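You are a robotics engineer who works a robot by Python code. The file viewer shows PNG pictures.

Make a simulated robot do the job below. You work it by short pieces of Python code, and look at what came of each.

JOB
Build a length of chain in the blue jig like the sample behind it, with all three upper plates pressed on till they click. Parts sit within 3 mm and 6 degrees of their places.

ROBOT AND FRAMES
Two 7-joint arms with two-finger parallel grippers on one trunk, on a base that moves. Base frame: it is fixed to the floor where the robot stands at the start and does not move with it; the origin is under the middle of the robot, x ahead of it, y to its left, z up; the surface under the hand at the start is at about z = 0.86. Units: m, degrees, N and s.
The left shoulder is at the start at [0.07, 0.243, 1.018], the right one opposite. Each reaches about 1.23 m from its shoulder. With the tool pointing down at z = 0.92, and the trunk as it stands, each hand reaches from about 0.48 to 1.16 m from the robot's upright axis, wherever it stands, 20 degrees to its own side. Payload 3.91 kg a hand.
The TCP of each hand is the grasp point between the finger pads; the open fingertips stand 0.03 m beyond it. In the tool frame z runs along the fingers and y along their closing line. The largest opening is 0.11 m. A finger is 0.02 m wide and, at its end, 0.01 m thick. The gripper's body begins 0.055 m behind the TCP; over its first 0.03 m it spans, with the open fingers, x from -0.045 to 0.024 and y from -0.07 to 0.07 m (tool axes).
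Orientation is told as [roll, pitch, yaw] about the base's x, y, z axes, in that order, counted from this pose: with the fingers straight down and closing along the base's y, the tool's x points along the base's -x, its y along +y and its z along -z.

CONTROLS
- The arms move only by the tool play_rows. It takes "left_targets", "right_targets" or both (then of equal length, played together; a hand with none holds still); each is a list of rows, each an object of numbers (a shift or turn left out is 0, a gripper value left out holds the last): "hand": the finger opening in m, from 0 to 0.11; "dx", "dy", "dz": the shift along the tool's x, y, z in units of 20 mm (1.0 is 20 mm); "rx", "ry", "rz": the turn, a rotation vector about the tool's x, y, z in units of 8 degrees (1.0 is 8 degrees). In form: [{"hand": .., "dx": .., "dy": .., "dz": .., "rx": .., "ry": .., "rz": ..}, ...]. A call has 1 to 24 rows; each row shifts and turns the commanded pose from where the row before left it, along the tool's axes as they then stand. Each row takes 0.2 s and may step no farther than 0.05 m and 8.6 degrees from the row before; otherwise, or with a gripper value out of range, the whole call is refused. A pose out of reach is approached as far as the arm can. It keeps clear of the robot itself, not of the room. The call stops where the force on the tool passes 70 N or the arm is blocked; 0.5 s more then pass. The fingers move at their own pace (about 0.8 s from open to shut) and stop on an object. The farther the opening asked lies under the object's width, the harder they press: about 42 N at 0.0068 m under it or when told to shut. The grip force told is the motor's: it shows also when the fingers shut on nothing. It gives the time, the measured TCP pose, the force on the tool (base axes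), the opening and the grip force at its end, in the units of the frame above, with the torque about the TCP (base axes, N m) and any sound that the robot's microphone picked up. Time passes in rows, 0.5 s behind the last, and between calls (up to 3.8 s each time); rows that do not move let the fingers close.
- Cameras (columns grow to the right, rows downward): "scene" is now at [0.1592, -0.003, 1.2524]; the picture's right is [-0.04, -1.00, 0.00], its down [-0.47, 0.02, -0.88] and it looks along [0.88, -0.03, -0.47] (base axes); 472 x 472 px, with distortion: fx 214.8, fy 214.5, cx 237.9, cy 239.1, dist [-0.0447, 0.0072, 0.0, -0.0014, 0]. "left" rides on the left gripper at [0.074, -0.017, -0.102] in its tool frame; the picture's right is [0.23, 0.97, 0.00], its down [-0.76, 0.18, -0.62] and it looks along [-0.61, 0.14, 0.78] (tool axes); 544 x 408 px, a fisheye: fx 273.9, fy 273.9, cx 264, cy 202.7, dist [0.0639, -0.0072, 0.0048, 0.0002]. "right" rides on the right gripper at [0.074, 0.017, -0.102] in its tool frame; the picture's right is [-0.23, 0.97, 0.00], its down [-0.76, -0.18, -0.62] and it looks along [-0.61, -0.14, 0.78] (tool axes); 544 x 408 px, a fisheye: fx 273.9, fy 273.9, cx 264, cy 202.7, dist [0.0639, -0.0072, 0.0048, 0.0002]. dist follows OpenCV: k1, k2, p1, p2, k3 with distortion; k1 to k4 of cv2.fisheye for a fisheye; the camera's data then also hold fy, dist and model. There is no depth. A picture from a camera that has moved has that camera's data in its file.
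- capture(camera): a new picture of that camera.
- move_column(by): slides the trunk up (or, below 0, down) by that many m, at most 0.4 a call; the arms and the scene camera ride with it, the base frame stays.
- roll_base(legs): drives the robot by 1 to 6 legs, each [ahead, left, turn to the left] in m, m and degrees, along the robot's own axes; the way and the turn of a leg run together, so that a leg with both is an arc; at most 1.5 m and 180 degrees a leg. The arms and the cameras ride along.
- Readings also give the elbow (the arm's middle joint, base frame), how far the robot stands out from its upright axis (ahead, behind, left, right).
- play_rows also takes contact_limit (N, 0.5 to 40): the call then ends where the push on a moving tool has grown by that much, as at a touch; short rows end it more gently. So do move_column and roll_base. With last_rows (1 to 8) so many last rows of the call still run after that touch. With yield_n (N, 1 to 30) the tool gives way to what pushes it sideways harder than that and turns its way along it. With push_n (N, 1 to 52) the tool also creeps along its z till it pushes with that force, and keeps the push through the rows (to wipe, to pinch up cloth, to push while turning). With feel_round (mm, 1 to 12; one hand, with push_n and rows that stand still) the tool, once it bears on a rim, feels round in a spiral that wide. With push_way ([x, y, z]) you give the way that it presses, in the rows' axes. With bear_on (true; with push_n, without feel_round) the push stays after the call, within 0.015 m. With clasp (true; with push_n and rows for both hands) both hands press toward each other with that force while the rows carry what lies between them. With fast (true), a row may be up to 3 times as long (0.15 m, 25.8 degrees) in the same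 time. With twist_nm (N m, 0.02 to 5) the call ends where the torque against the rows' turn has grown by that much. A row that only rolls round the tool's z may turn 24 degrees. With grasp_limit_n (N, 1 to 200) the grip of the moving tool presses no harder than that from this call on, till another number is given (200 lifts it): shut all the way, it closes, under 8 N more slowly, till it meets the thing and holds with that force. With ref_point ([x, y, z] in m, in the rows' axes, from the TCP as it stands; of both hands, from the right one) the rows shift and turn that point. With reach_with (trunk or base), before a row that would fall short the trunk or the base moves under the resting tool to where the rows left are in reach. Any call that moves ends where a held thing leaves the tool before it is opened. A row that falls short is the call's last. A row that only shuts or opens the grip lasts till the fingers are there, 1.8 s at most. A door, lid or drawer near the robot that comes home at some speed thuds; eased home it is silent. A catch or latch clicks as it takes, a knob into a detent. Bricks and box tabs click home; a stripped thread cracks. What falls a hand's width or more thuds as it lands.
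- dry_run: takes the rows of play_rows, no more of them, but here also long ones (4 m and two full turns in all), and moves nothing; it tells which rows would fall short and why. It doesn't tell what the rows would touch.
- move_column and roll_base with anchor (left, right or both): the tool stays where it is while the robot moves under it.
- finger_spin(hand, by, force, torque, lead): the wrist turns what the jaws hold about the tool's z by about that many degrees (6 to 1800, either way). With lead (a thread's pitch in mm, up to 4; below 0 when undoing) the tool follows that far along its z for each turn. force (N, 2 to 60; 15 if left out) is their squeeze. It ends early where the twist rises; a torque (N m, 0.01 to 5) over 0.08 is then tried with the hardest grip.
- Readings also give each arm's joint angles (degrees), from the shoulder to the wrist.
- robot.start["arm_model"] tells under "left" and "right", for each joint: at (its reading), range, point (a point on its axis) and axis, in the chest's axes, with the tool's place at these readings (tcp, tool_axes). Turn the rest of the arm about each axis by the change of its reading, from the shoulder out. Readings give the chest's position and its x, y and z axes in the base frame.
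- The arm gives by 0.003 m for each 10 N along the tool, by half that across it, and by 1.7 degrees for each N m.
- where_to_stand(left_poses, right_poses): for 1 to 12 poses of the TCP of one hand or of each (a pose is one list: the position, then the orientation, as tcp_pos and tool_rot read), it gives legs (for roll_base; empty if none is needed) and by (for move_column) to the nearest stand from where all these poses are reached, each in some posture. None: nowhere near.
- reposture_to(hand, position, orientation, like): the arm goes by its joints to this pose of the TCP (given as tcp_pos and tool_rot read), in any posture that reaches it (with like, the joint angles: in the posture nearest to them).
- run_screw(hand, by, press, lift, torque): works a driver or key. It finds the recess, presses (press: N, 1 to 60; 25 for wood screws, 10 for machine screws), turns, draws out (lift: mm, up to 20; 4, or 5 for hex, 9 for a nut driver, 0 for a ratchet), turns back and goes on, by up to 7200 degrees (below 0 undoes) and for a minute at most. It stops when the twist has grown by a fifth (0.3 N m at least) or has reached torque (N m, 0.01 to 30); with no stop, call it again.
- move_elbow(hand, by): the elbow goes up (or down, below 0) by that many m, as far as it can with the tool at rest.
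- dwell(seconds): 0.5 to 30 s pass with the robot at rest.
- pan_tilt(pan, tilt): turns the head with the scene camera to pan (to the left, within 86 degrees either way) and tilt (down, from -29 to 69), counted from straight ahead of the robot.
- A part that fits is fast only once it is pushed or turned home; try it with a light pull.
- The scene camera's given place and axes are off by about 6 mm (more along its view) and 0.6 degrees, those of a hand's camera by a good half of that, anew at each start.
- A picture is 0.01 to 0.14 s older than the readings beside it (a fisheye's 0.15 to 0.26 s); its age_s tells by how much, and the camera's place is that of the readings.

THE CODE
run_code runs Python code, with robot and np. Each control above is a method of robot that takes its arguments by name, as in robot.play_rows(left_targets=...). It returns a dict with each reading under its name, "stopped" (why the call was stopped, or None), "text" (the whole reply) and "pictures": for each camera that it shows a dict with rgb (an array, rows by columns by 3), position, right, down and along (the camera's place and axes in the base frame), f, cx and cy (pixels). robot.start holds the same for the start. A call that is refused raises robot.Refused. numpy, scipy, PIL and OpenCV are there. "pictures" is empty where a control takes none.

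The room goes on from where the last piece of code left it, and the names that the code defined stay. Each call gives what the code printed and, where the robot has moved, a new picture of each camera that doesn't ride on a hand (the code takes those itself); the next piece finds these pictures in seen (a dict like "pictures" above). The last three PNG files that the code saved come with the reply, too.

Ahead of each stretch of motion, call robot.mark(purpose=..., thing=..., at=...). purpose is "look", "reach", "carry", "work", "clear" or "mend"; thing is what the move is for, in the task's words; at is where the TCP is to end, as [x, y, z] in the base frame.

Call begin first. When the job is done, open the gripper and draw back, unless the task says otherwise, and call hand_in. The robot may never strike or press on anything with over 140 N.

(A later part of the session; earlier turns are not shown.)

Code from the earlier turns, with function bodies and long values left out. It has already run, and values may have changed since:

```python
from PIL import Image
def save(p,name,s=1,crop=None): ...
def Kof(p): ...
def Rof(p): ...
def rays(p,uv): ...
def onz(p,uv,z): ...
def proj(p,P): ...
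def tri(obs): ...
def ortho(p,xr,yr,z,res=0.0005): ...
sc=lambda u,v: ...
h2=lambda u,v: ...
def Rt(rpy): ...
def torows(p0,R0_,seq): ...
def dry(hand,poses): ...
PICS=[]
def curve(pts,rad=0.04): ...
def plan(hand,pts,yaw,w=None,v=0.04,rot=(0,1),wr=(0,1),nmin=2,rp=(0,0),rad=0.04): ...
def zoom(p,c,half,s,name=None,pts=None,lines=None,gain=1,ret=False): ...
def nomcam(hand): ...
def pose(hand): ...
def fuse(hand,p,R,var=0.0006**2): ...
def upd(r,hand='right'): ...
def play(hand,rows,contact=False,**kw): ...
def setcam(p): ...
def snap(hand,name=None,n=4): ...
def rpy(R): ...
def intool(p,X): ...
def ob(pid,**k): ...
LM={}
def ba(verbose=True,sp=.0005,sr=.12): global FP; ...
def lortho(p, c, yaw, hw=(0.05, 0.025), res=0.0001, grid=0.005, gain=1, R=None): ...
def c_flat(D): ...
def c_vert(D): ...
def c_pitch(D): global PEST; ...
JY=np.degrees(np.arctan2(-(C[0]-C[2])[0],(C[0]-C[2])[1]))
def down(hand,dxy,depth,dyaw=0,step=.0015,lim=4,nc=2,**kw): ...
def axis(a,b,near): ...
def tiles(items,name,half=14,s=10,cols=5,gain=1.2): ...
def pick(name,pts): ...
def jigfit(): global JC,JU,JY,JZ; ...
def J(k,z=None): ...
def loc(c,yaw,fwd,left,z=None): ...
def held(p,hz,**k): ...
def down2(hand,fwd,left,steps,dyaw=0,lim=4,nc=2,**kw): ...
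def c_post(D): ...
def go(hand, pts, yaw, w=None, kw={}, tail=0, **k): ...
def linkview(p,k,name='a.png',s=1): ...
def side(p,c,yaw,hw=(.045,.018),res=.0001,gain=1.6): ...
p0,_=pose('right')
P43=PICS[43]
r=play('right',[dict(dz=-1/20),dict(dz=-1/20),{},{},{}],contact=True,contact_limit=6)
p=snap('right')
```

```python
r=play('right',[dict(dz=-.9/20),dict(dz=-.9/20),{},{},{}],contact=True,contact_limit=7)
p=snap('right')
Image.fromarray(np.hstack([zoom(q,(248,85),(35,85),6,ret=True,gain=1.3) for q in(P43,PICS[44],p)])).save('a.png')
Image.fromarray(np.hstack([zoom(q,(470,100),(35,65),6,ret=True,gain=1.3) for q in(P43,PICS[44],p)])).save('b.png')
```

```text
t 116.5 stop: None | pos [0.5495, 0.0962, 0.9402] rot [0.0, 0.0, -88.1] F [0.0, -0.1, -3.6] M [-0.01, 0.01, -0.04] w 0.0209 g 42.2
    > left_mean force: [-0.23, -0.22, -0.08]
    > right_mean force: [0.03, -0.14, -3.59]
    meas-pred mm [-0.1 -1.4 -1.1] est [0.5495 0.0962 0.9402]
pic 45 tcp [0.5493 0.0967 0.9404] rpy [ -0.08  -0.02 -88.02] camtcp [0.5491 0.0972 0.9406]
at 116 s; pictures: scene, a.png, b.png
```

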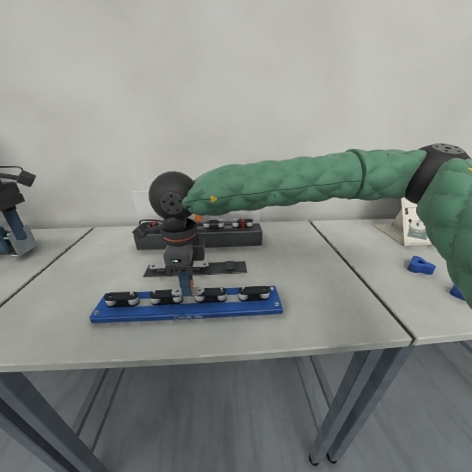

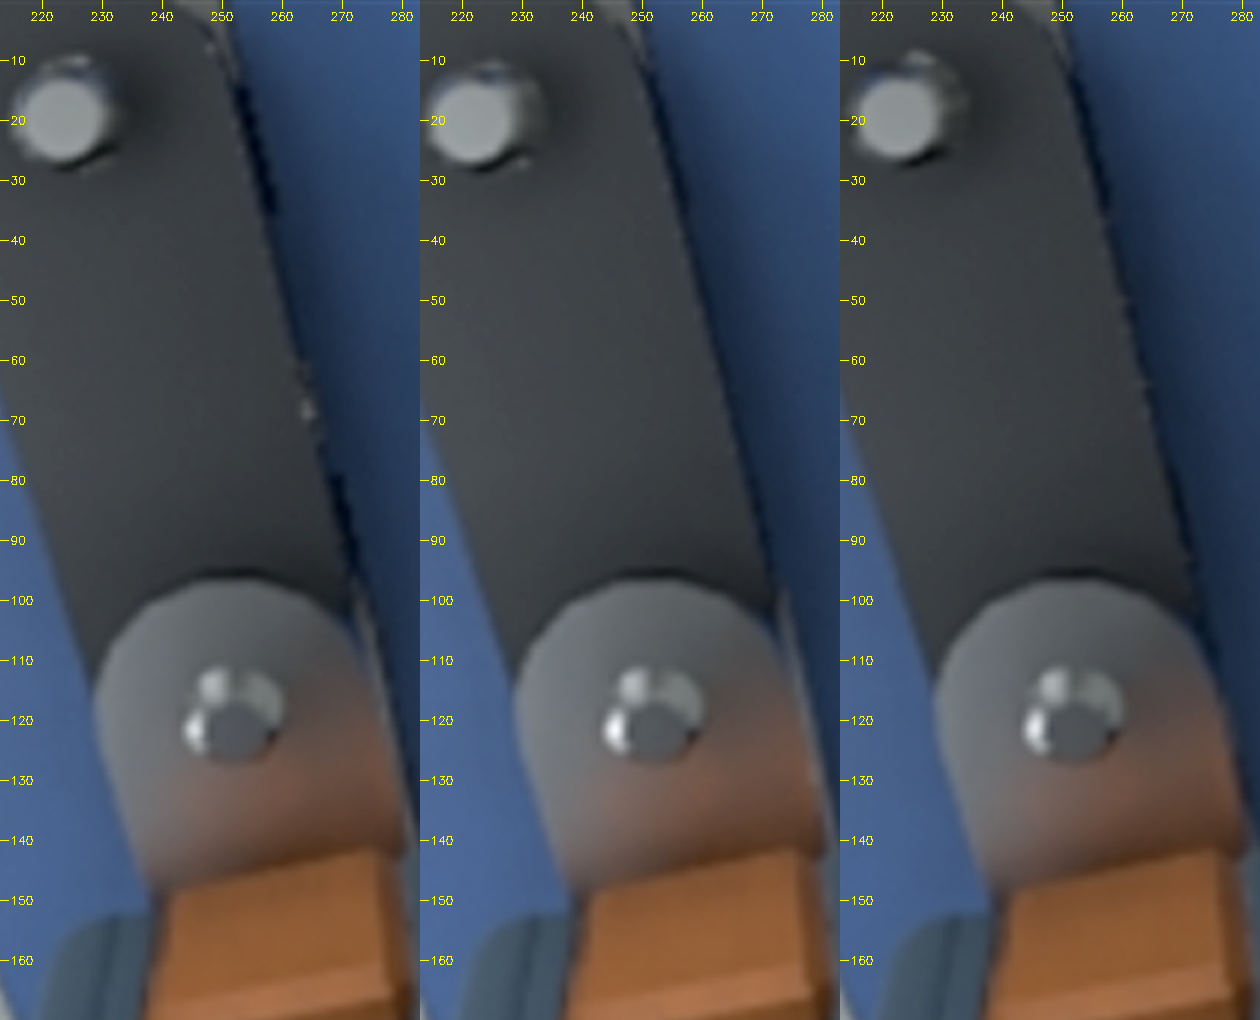

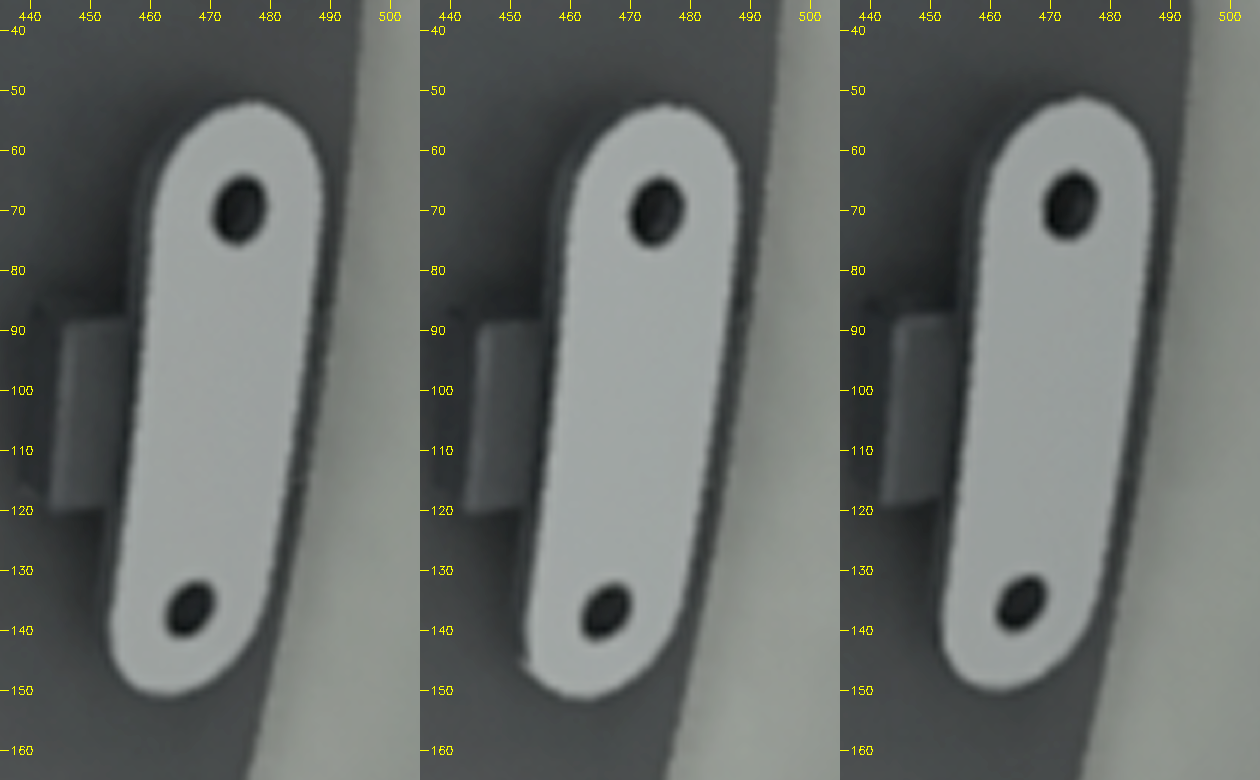

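```python
r=play('right',[dict(dz=1.2/20),dict(dz=1.1/20)],contact=True)
p0,_=pose('right')
robot.mark(purpose='clear',thing='upper plate with orange block',at=[p0[0],p0[1],.985])
r=play('right',[dict(hand=.034)])
cU2,yU2,_=axis(LM['u2r'],LM['u2l'],0)
robot.mark(purpose='reach',thing='upper plate',at=[cU2[0],cU2[1],.904])
r=go('right',[(p0[0],p0[1],.99),(cU2[0],cU2[1],.975),(cU2[0],cU2[1],.911)],yU2-90,rad=.02,tail=4)
p=snap('right','r.png')
Image.fromarray(held(p,p['tcp'][2]-cU2[2],gain=1.2)).save('b.png')
```

```text
t 117.0 stop: None | pos [0.549, 0.0965, 0.9381] rot [0.0, 0.1, -88.1] F [-0.3, -0.2, -0.5] M [0.1, -0.01, -0.02] w 0.0209 g 42.2
    meas-pred mm [-0.3 -0.2 -0. ] est [0.549  0.0965 0.9381]
t 117.8 stop: None | pos [0.5491, 0.0965, 0.9378] rot [-0.1, 0.0, -88.1] F [0.3, 0.5, 0.0] M [0.0, -0.03, 0.0] w 0.034 g 0.0
    > left_mean force: [0.34, -0.04, -0.23]
    > right_mean force: [-0.05, 0.0, -0.44]
    meas-pred mm [ 0.1 -0.  -0.3] est [0.5491 0.0965 0.9379]
t 120.5 stop: None | pos [0.6981, 0.1048, 0.9128] rot [0.2, 0.0, -87.6] F [-0.2, -0.5, -0.2] M [0.0, 0.03, -0.01] w 0.034 g 0.1
    meas-pred mm [-0.5  2.1  1.8] est [0.6983 0.1039 0.912 ]
pic 46 tcp [0.6987 0.1039 0.9121] rpy [  0.17  -0.06 -87.58] camtcp [0.6995 0.104  0.9122]
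at 121 s; pictures: scene, r.png, b.png
```

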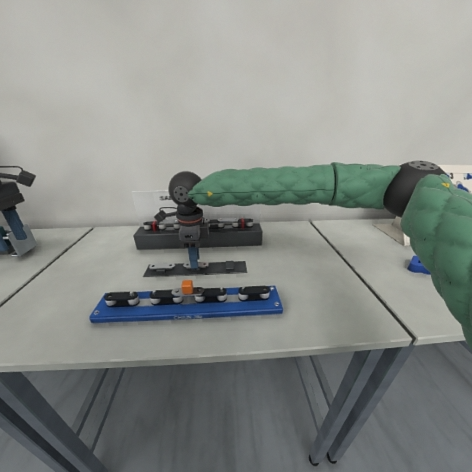

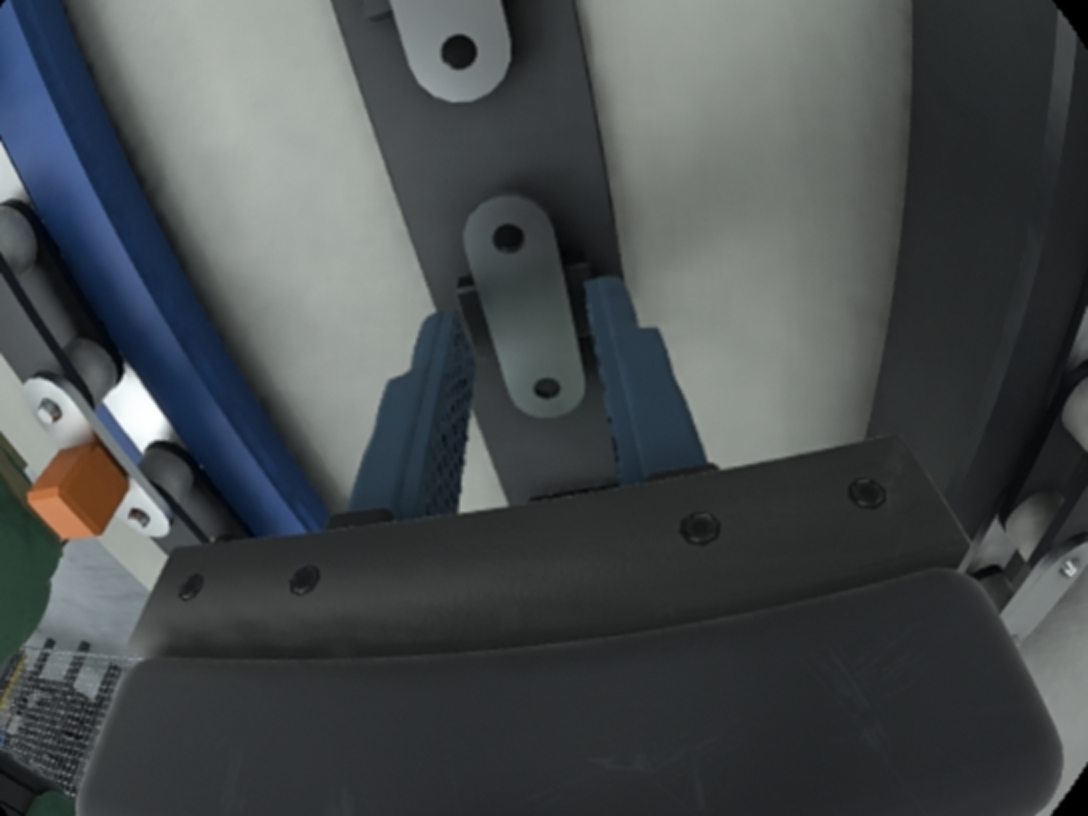

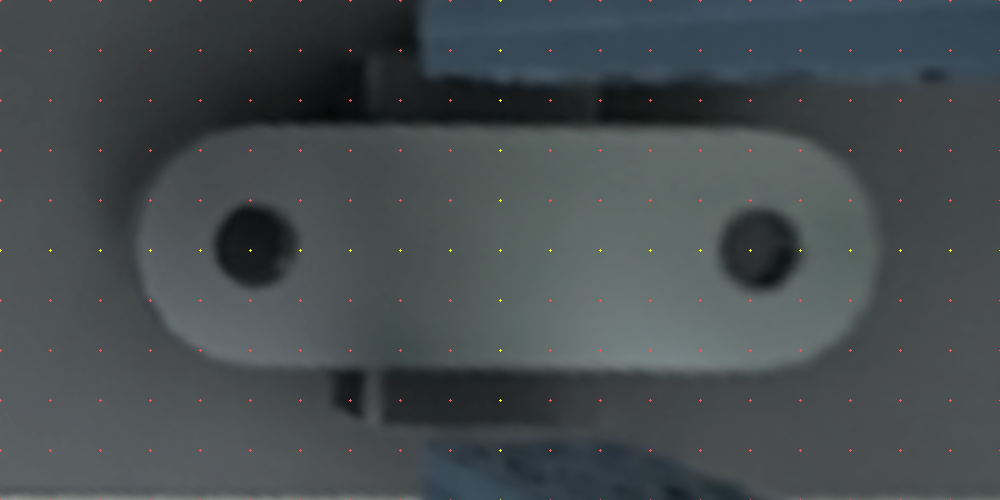

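```python
r=down2('right',.2,-.8,[2,2.5,2,1.2,.8,.8,.8,.8],dyaw=-.3,lim=3)
r=play('right',[dict(dz=-.35/20),dict(hand=0.)])
p=snap('right','r.png'); HZ=p['tcp'][2]-cU2[2]
Image.fromarray(held(p,HZ,gain=1.2)).save('b.png')
```

```text
t 122.7 stop: stopped in row 8 (right hand): the force on the tool changed by as much as was asked; the commanded pose now lies on the row's line, as far along as the tool got | pos [0.6989, 0.1024, 0.9034] rot [0.1, 0.0, -87.6] F [0.1, -0.1, 1.4] M [0.0, 0.02, 0.01] w 0.0339 g 0.0
    > stopped in row 8 (right hand): the force on the tool changed by as much as was asked; the commanded pose now lies on the row's line, as far along as the tool got
    meas-pred mm [-0.1 -0.7  2.2] est [0.6989 0.1024 0.9034]
t 123.3 stop: None | pos [0.699, 0.1023, 0.9037] rot [0.1, -0.1, -87.6] F [-0.5, -0.1, -0.1] M [-0.02, 0.02, 0.01] w 0.0232 g 42.5
    meas-pred mm [ 0.1 -0.1 -0. ] est [0.699  0.1023 0.9037]
pic 47 tcp [0.6991 0.1027 0.9037] rpy [  0.07  -0.08 -87.61] camtcp [0.6993 0.1033 0.9038]
at 123 s; pictures: scene, r.png, b.png
```

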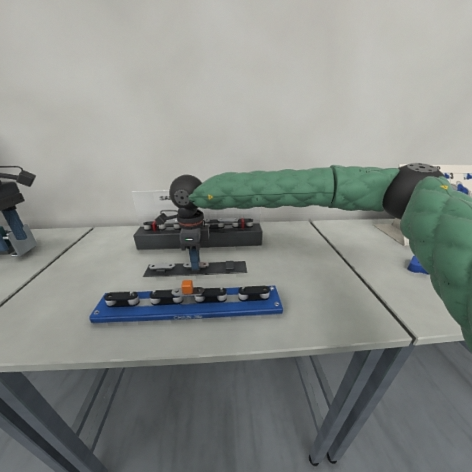

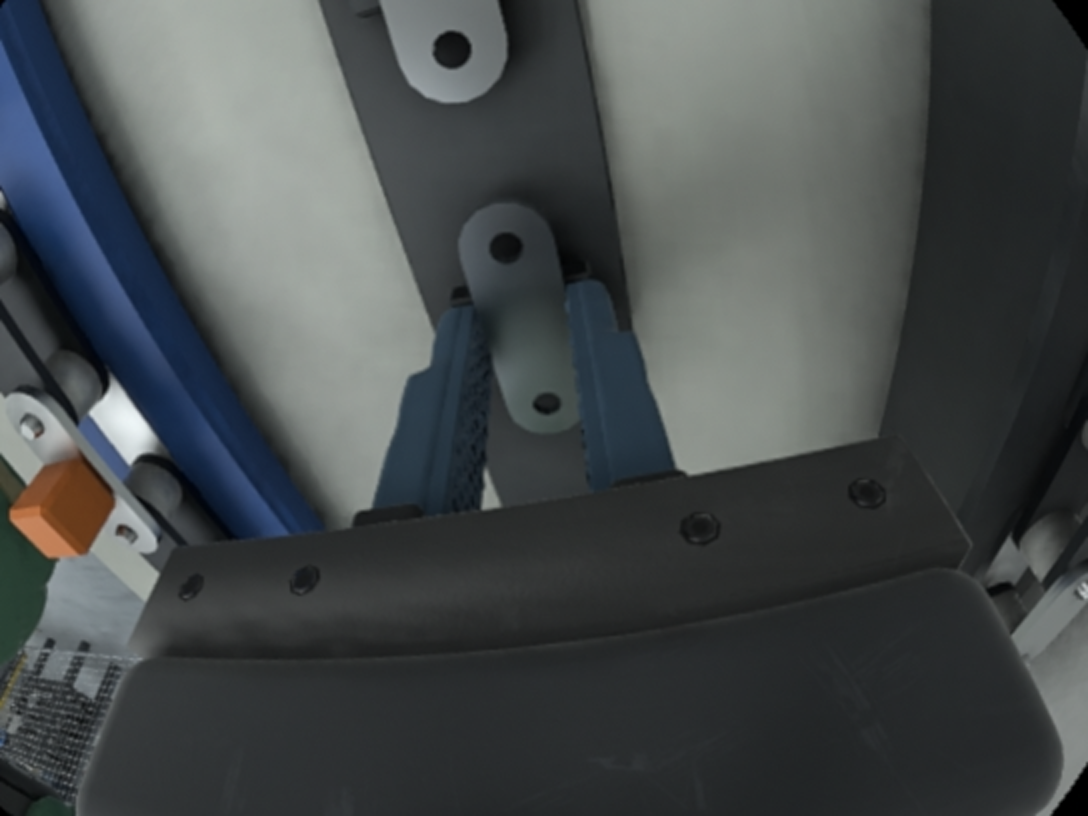

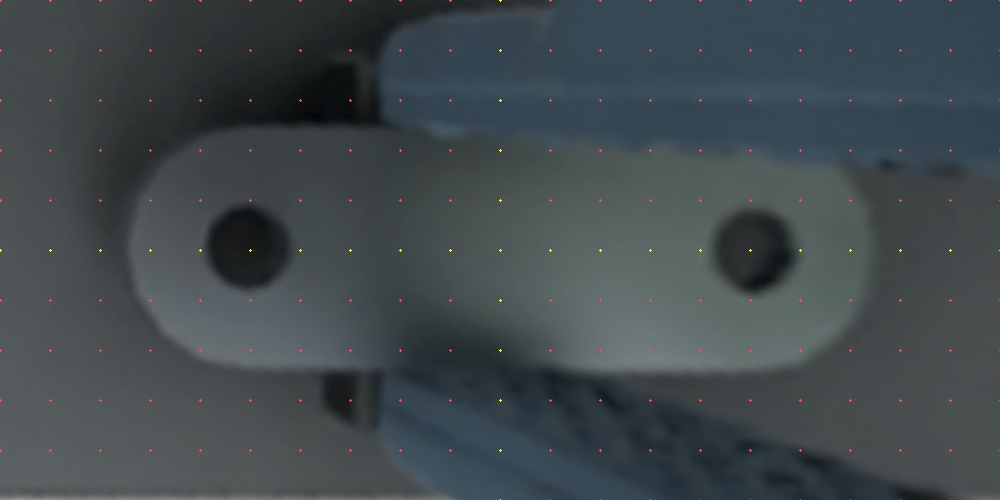

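```python
HZ+=.0003
t,ty,_=axis(LM['t6'],LM['t5'],0); t[2]=.9465; print(t,ty)
robot.mark(purpose='carry',thing='upper plate',at=[t[0],t[1],.934])
p0,_=pose('right')
r=go('right',[(p0[0],p0[1],.965),(t[0],t[1],.974),t],JY-90+.3,rad=.025,tail=5)
p=snap('right','r.png'); linkview(p,-2)
```

```text
[ 0.5519 -0.0044  0.9465] 2.0937409980598574
t 126.2 stop: None | pos [0.5519, -0.0024, 0.9481] rot [0.1, -0.1, -87.6] F [-0.4, -0.2, -0.4] M [0.0, -0.03, 0.01] w 0.0232 g 42.4
    meas-pred mm [0.  2.  1.6] est [ 0.5519 -0.0033  0.9474]
pic 48 tcp [ 0.5522 -0.0033  0.9472] rpy [  0.06  -0.05 -87.59] camtcp [ 0.5528 -0.0034  0.9468]
at 126 s; pictures: scene, r.png, a.png
```

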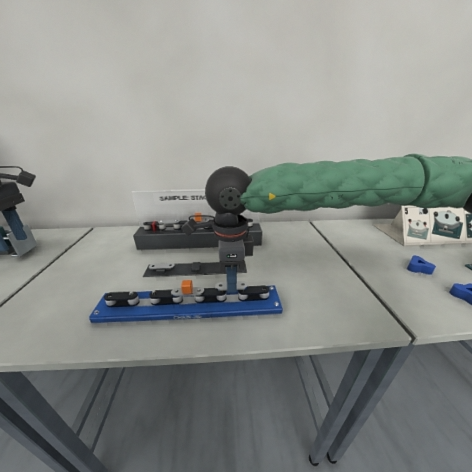

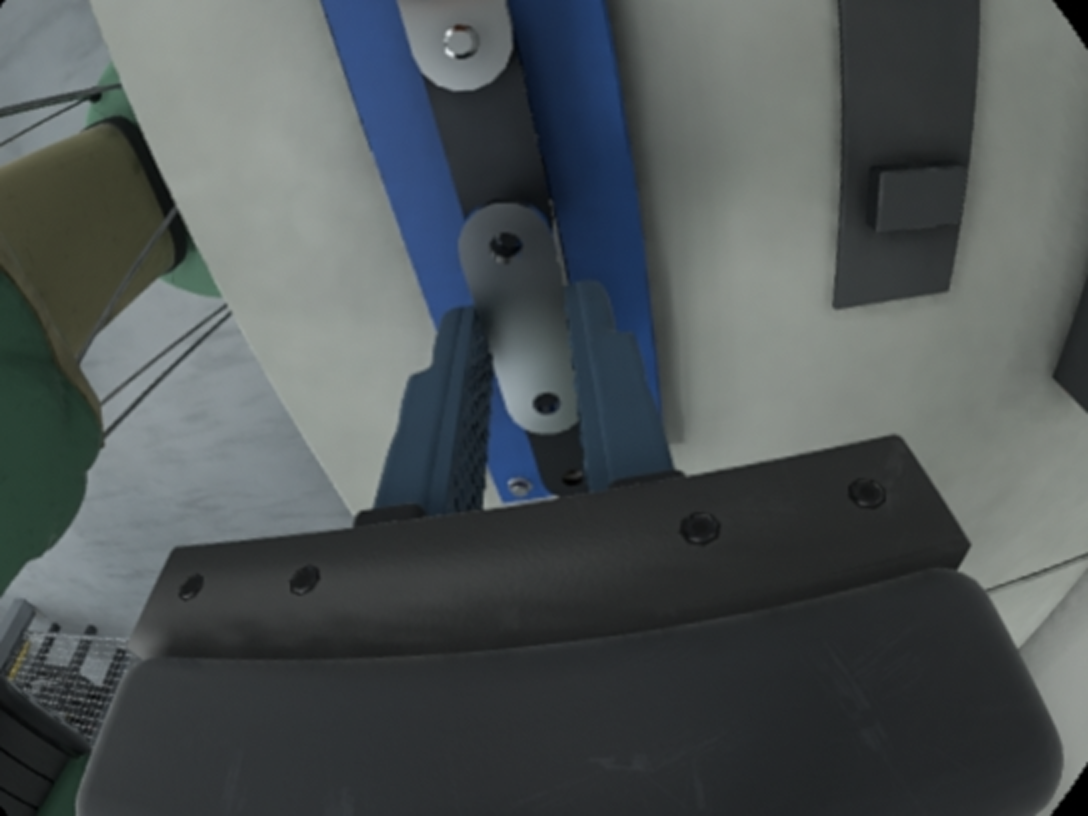

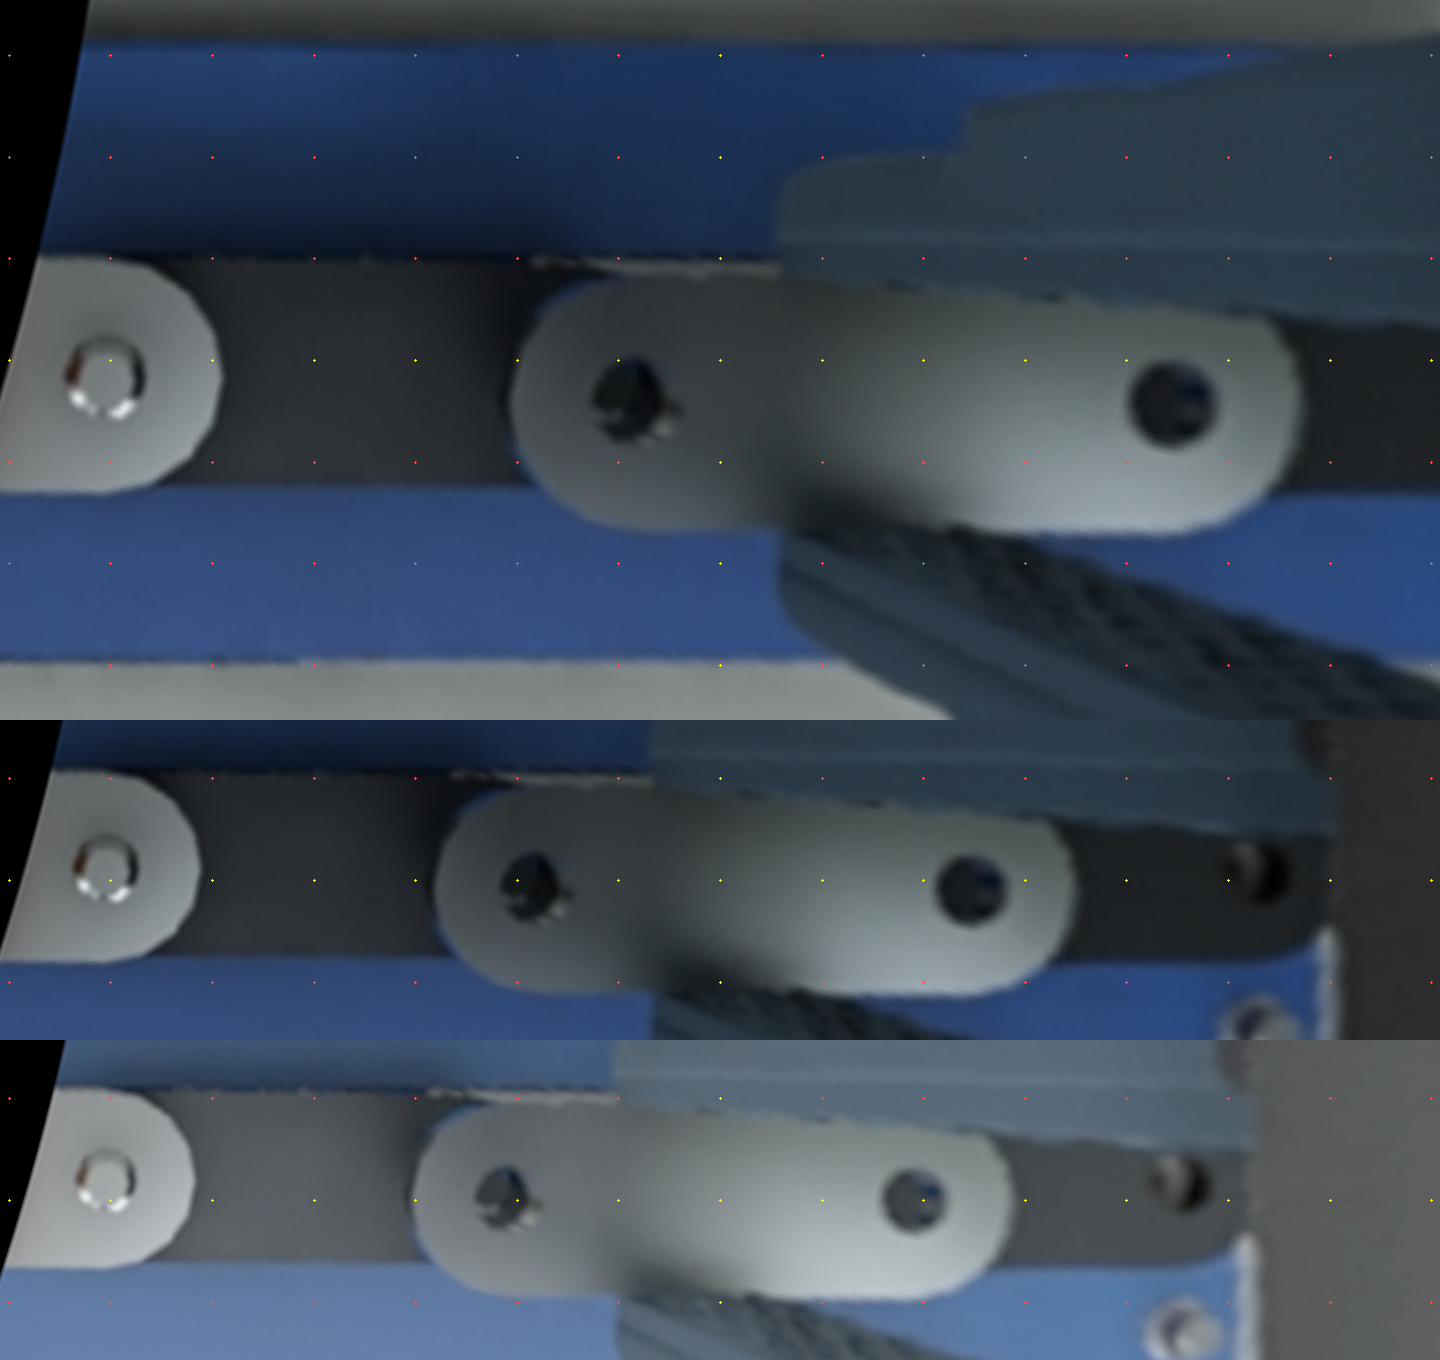

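```python
r=down2('right',.3,.3,[1,1.3,1.3,1,1,1,1,1.5,1.5,1.3,1,1,1],dyaw=0,lim=4)
p=snap('right','r.png'); linkview(p,-2)
```

```text
t 129.2 stop: stopped in row 13 (right hand): the force on the tool changed by as much as was asked; the commanded pose now lies on the row's line, as far along as the tool got | pos [0.5519, -0.0022, 0.9345] rot [0.1, -0.1, -87.6] F [0.8, -0.9, -1.7] M [-0.02, -0.09, 0.0] w 0.0232 g 42.0
    > heard: snap
    > stopped in row 13 (right hand): the force on the tool changed by as much as was asked; the commanded pose now lies on the row's line, as far along as the tool got
    meas-pred mm [-0.6  0.8  2.2] est [ 0.5519 -0.0022  0.9345]
pic 49 tcp [ 0.5516 -0.0031  0.9343] rpy [  0.1   -0.1  -87.55] camtcp [ 0.5513 -0.0039  0.9342]
at 129 s; pictures: scene, r.png, a.png
```

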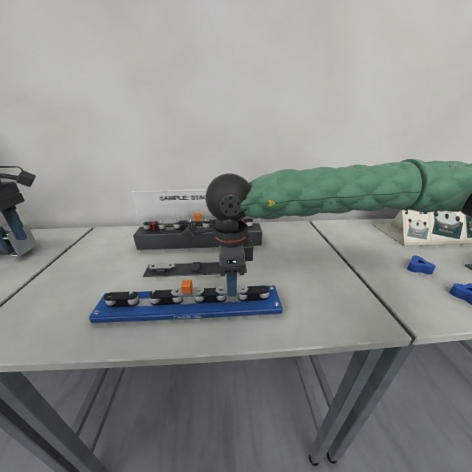

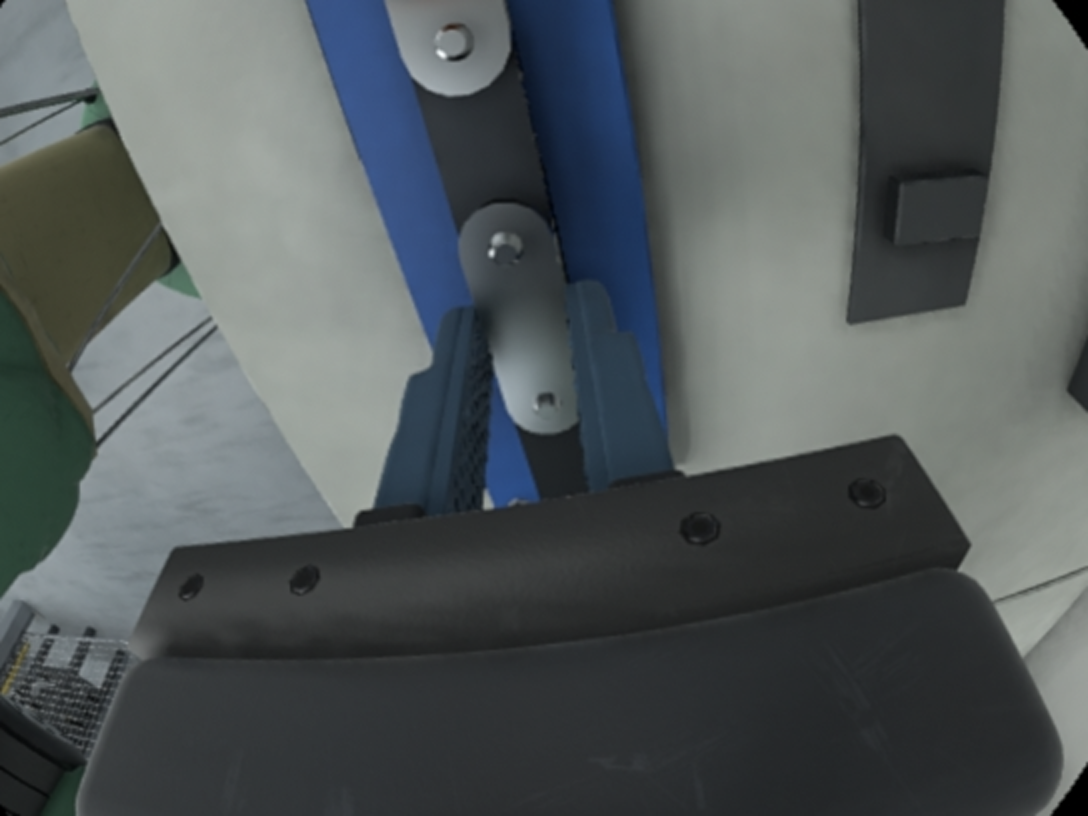

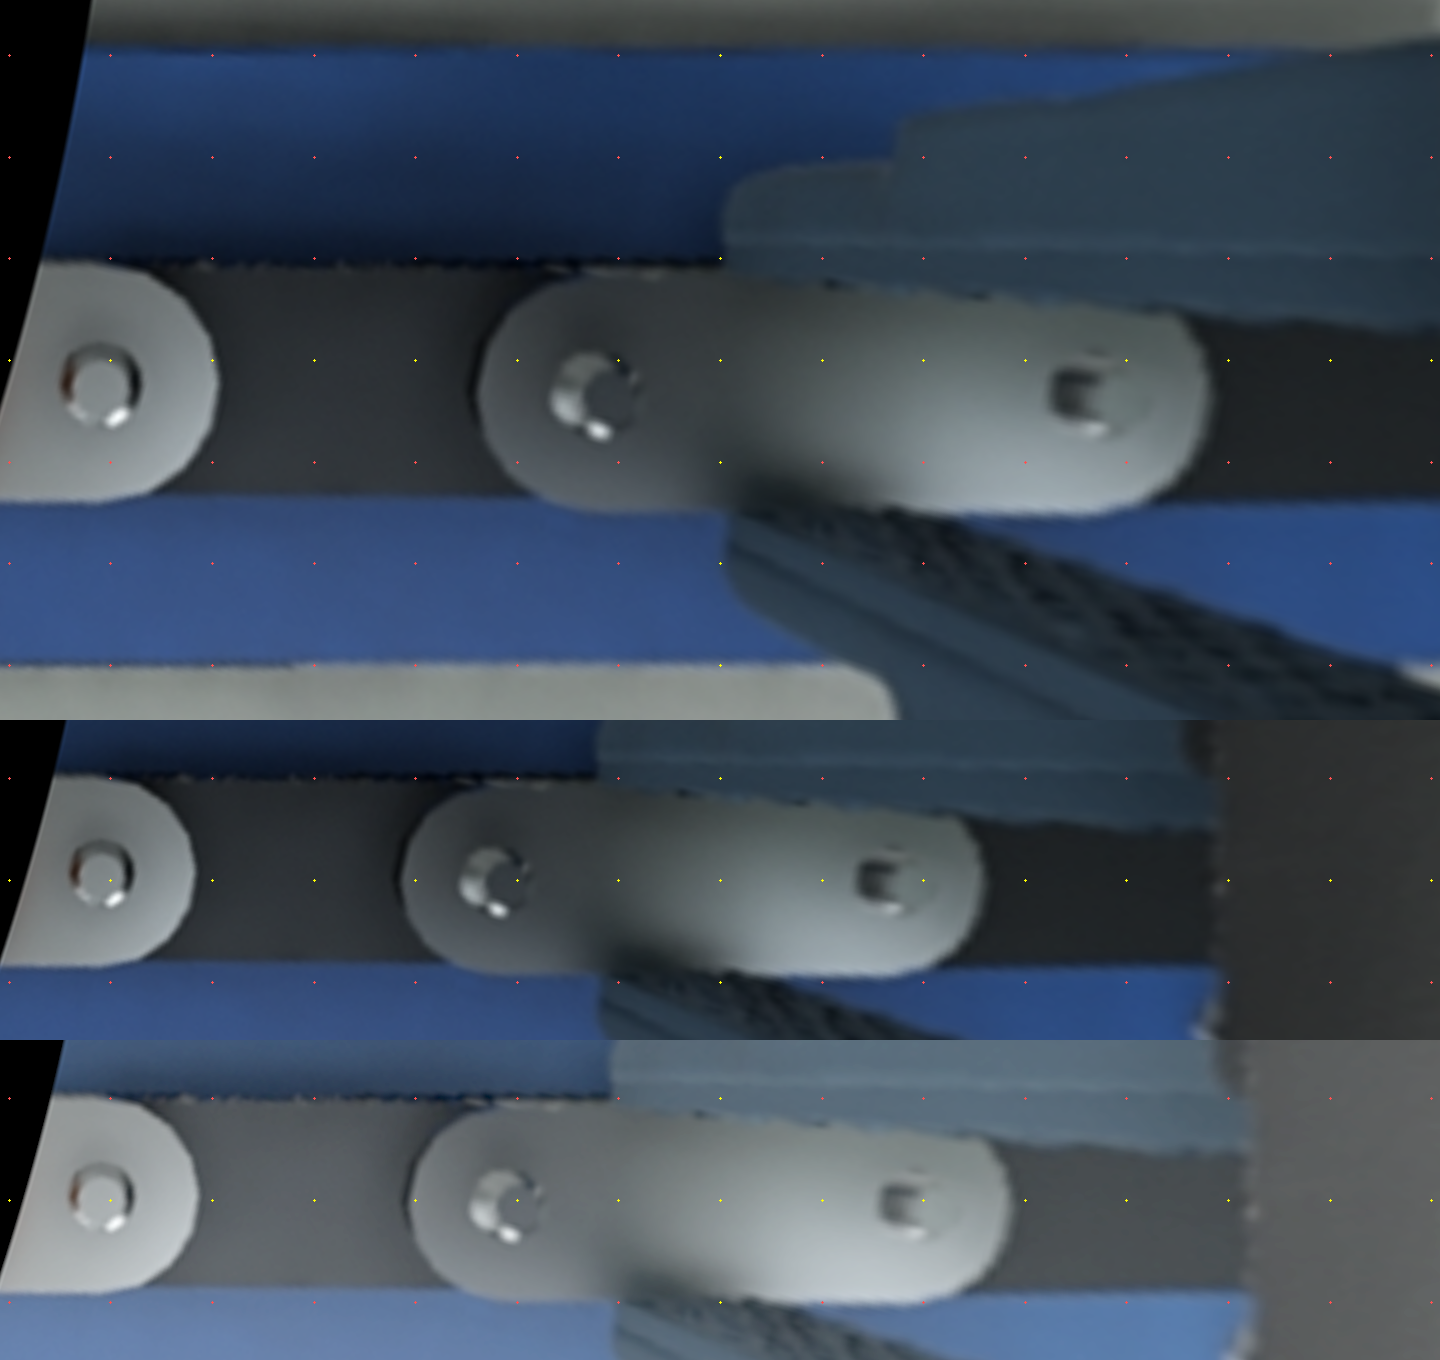

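```python
p0,_=pose('right')
robot.mark(purpose='work',thing='upper plate',at=[p0[0],p0[1],.933])
r=play('right',[{} for i in range(7)],push_n=28)
pa=snap('right')
r=play('right',[dict(dz=-1./20),dict(dz=-1./20),{},{},{}],contact=True)
p=snap('right')
Image.fromarray(np.hstack([zoom(q,(258,115),(45,110),5,ret=True,gain=1.3) for q in(PICS[49],pa,p)])).save('a.png')
```

```text
t 130.9 stop: None | pos [0.5518, -0.0025, 0.9331] rot [0.4, 0.0, -87.6] F [2.1, -1.9, 28.1] M [-0.08, -0.09, -0.03] w 0.0232 g 41.8
    > left_mean force: [0.08, 0.09, -0.19]
    > right_mean force: [0.83, -1.68, 22.13]
    meas-pred mm [ 0.2  0.6 -1.2] est [ 0.5518 -0.0025  0.9331]
pic 50 tcp [ 0.5519 -0.0028  0.9337] rpy [  0.38  -0.04 -87.61] camtcp [ 0.552  -0.0031  0.9342]
t 132.0 stop: None | pos [0.5517, -0.0025, 0.9331] rot [0.4, 0.0, -87.6] F [2.1, -2.9, 21.0] M [-0.02, -0.11, -0.02] w 0.0232 g 42.2
    > left_mean force: [-0.18, -0.24, 0.02]
    > right_mean force: [2.66, -1.99, 21.13]
    meas-pred mm [-0.2  0.3 -2.6] est [ 0.5517 -0.0025  0.9331]
pic 51 tcp [ 0.5519 -0.0028  0.9337] rpy [  0.38  -0.04 -87.6 ] camtcp [ 0.5521 -0.0031  0.9342]
at 132 s; pictures: scene, a.png
```

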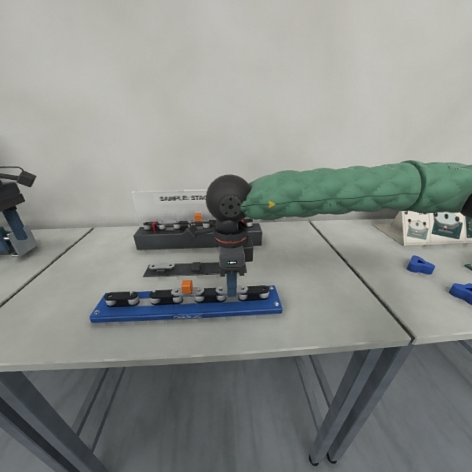

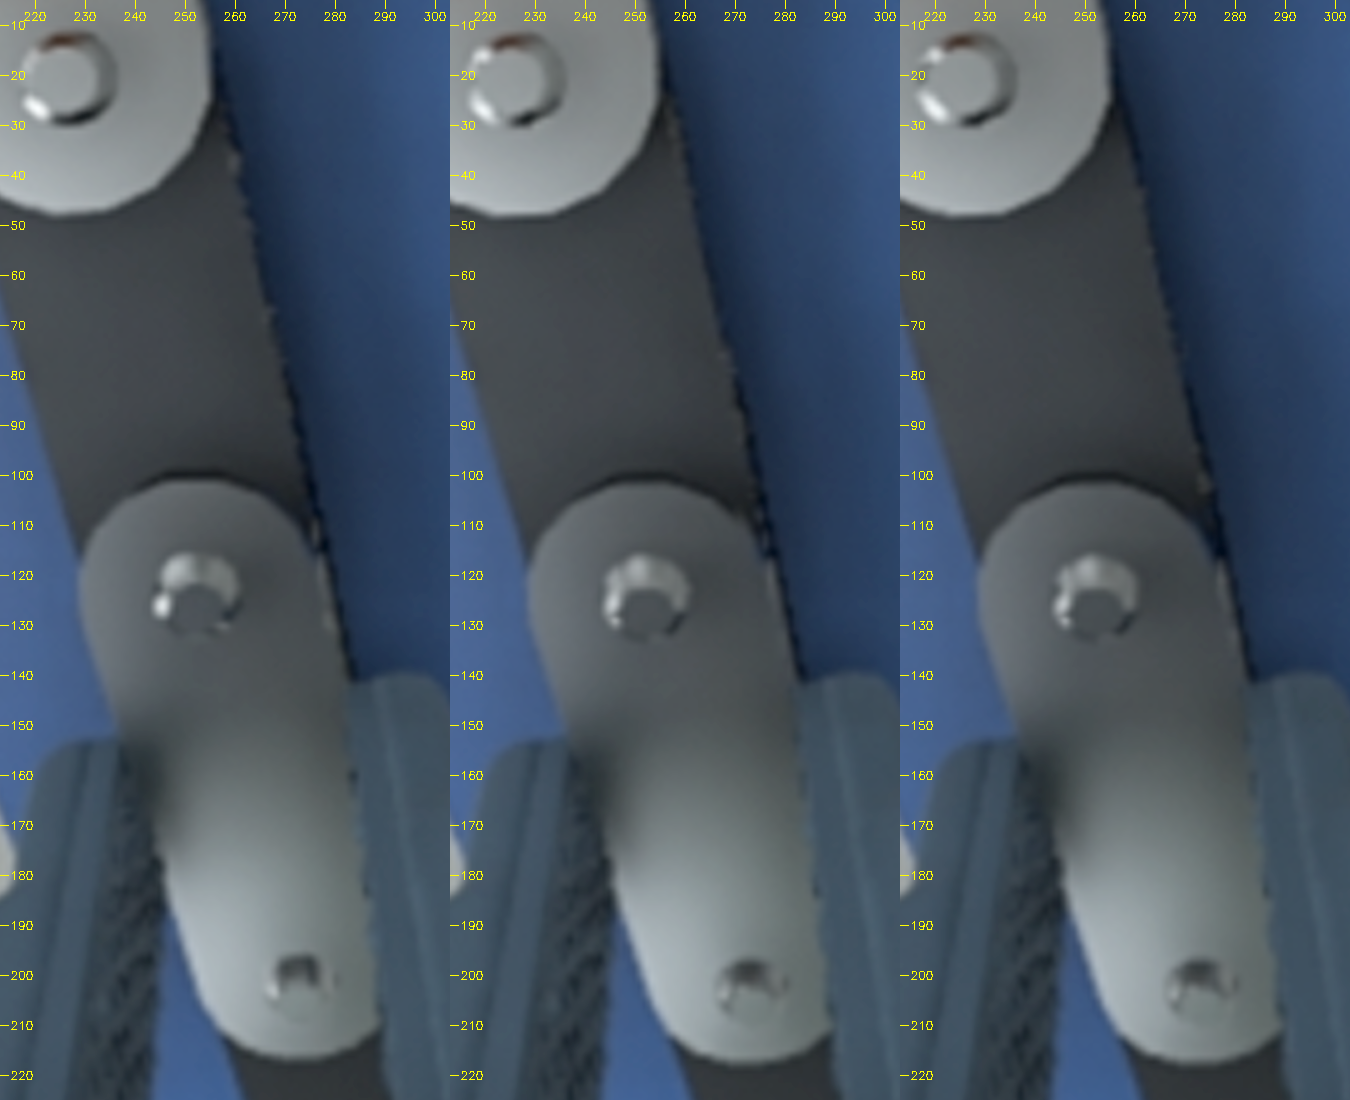

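```python
r=play('right',[dict(dz=-d/20) for d in(2.5,2.5,1.7,1.,.5)]+[{},{},{}],contact=True)
p=snap('right')
Image.fromarray(np.hstack([zoom(q,(258,115),(45,110),5,ret=True,gain=1.3) for q in(PICS[49],pa,p)])).save('a.png')
```

```text
t 133.7 stop: None | pos [0.552, -0.0025, 0.9332] rot [0.2, 0.0, -87.7] F [-1.1, -0.2, -0.3] M [0.05, -0.05, -0.03] w 0.0232 g 42.1
    > left_mean force: [-0.14, 0.23, 0.01]
    > right_mean force: [0.42, -1.04, -0.32]
    meas-pred mm [ 0.2  0.3 -8.7] est [ 0.552  -0.0025  0.9332]
pic 52 tcp [ 0.5521 -0.0031  0.9331] rpy [  0.18  -0.06 -87.6 ] camtcp [ 0.5522 -0.0037  0.933 ]
at 134 s; pictures: scene, a.png
```

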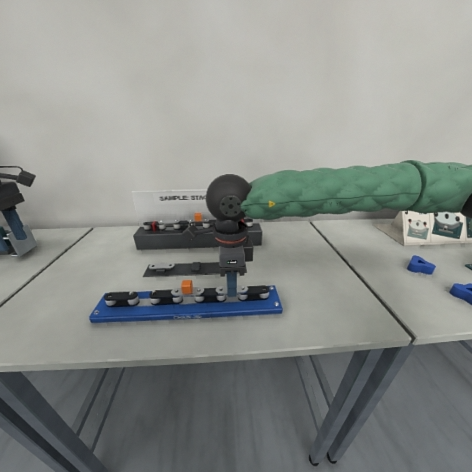

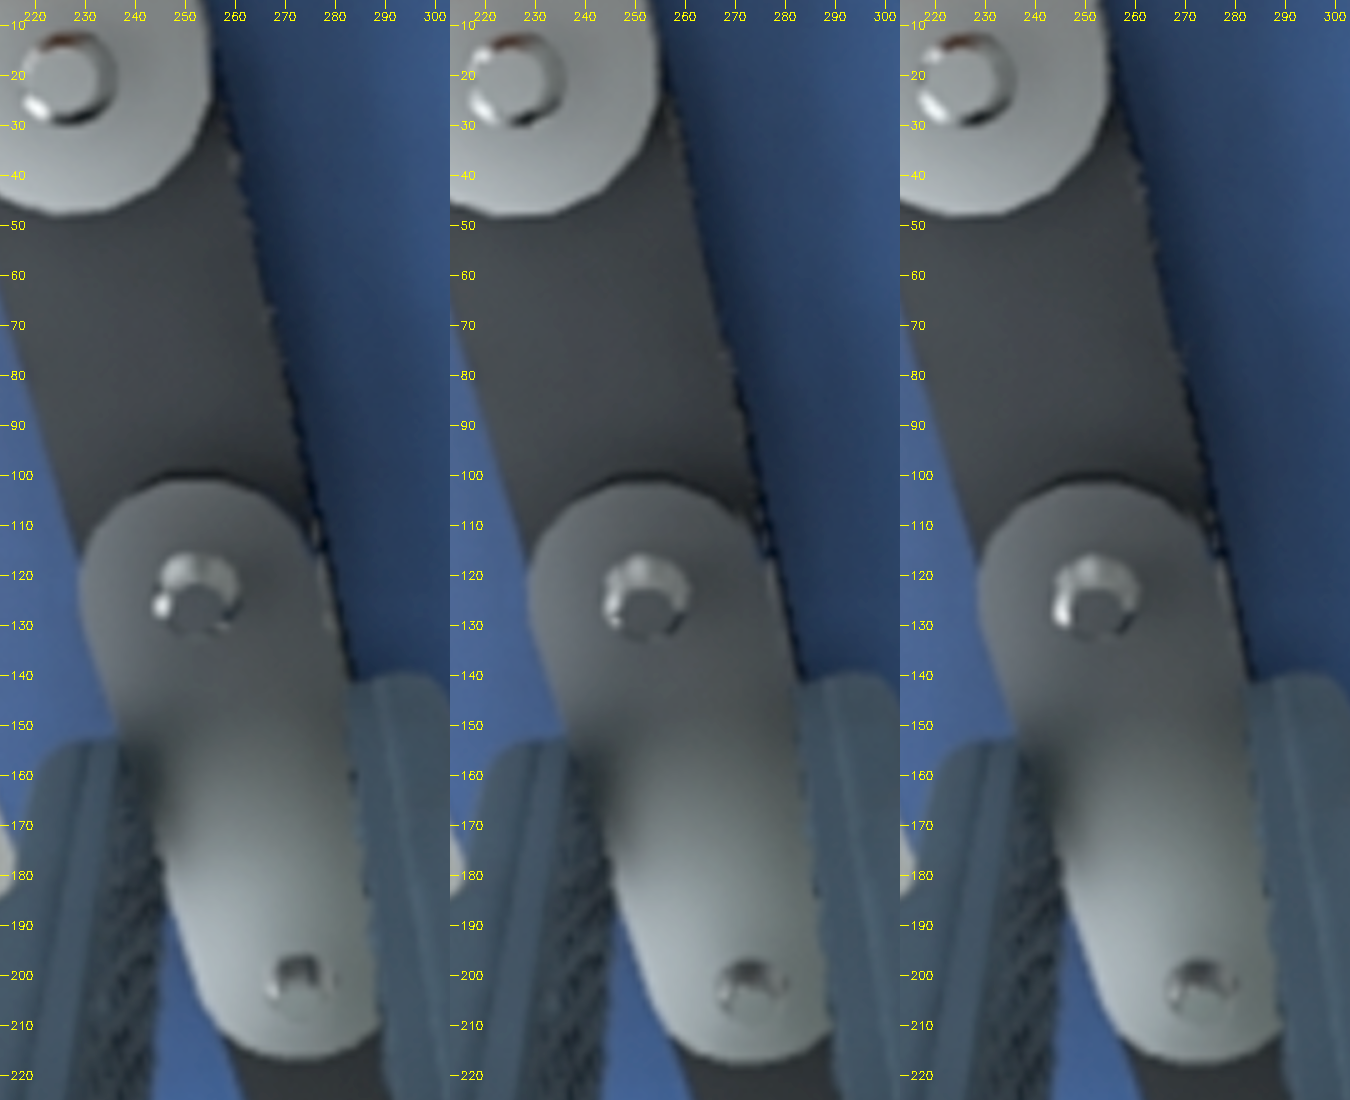

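```python
r=play('right',[dict(dz=-d/20) for d in(1.2,1.)]+[{},{},{}],contact=True)
p=snap('right')
Image.fromarray(np.hstack([zoom(q,(258,115),(45,110),5,ret=True,gain=1.3) for q in(PICS[52],p)])).save('a.png')
```

```text
t 134.8 stop: None | pos [0.5503, -0.003, 0.9351] rot [0.4, 0.0, -87.7] F [2.3, -0.3, -3.9] M [0.01, -0.16, -0.07] w 0.0232 g 41.9
    > left_mean force: [-0.2, 0.5, 0.18]
    > right_mean force: [2.64, 0.37, -4.13]
    meas-pred mm [-1.8  0.1 -0.2] est [ 0.5503 -0.003   0.9351]
pic 53 tcp [ 0.5512 -0.0036  0.9345] rpy [  0.44  -0.06 -87.73] camtcp [ 0.5521 -0.0042  0.9339]
at 135 s; pictures: scene, a.png
```

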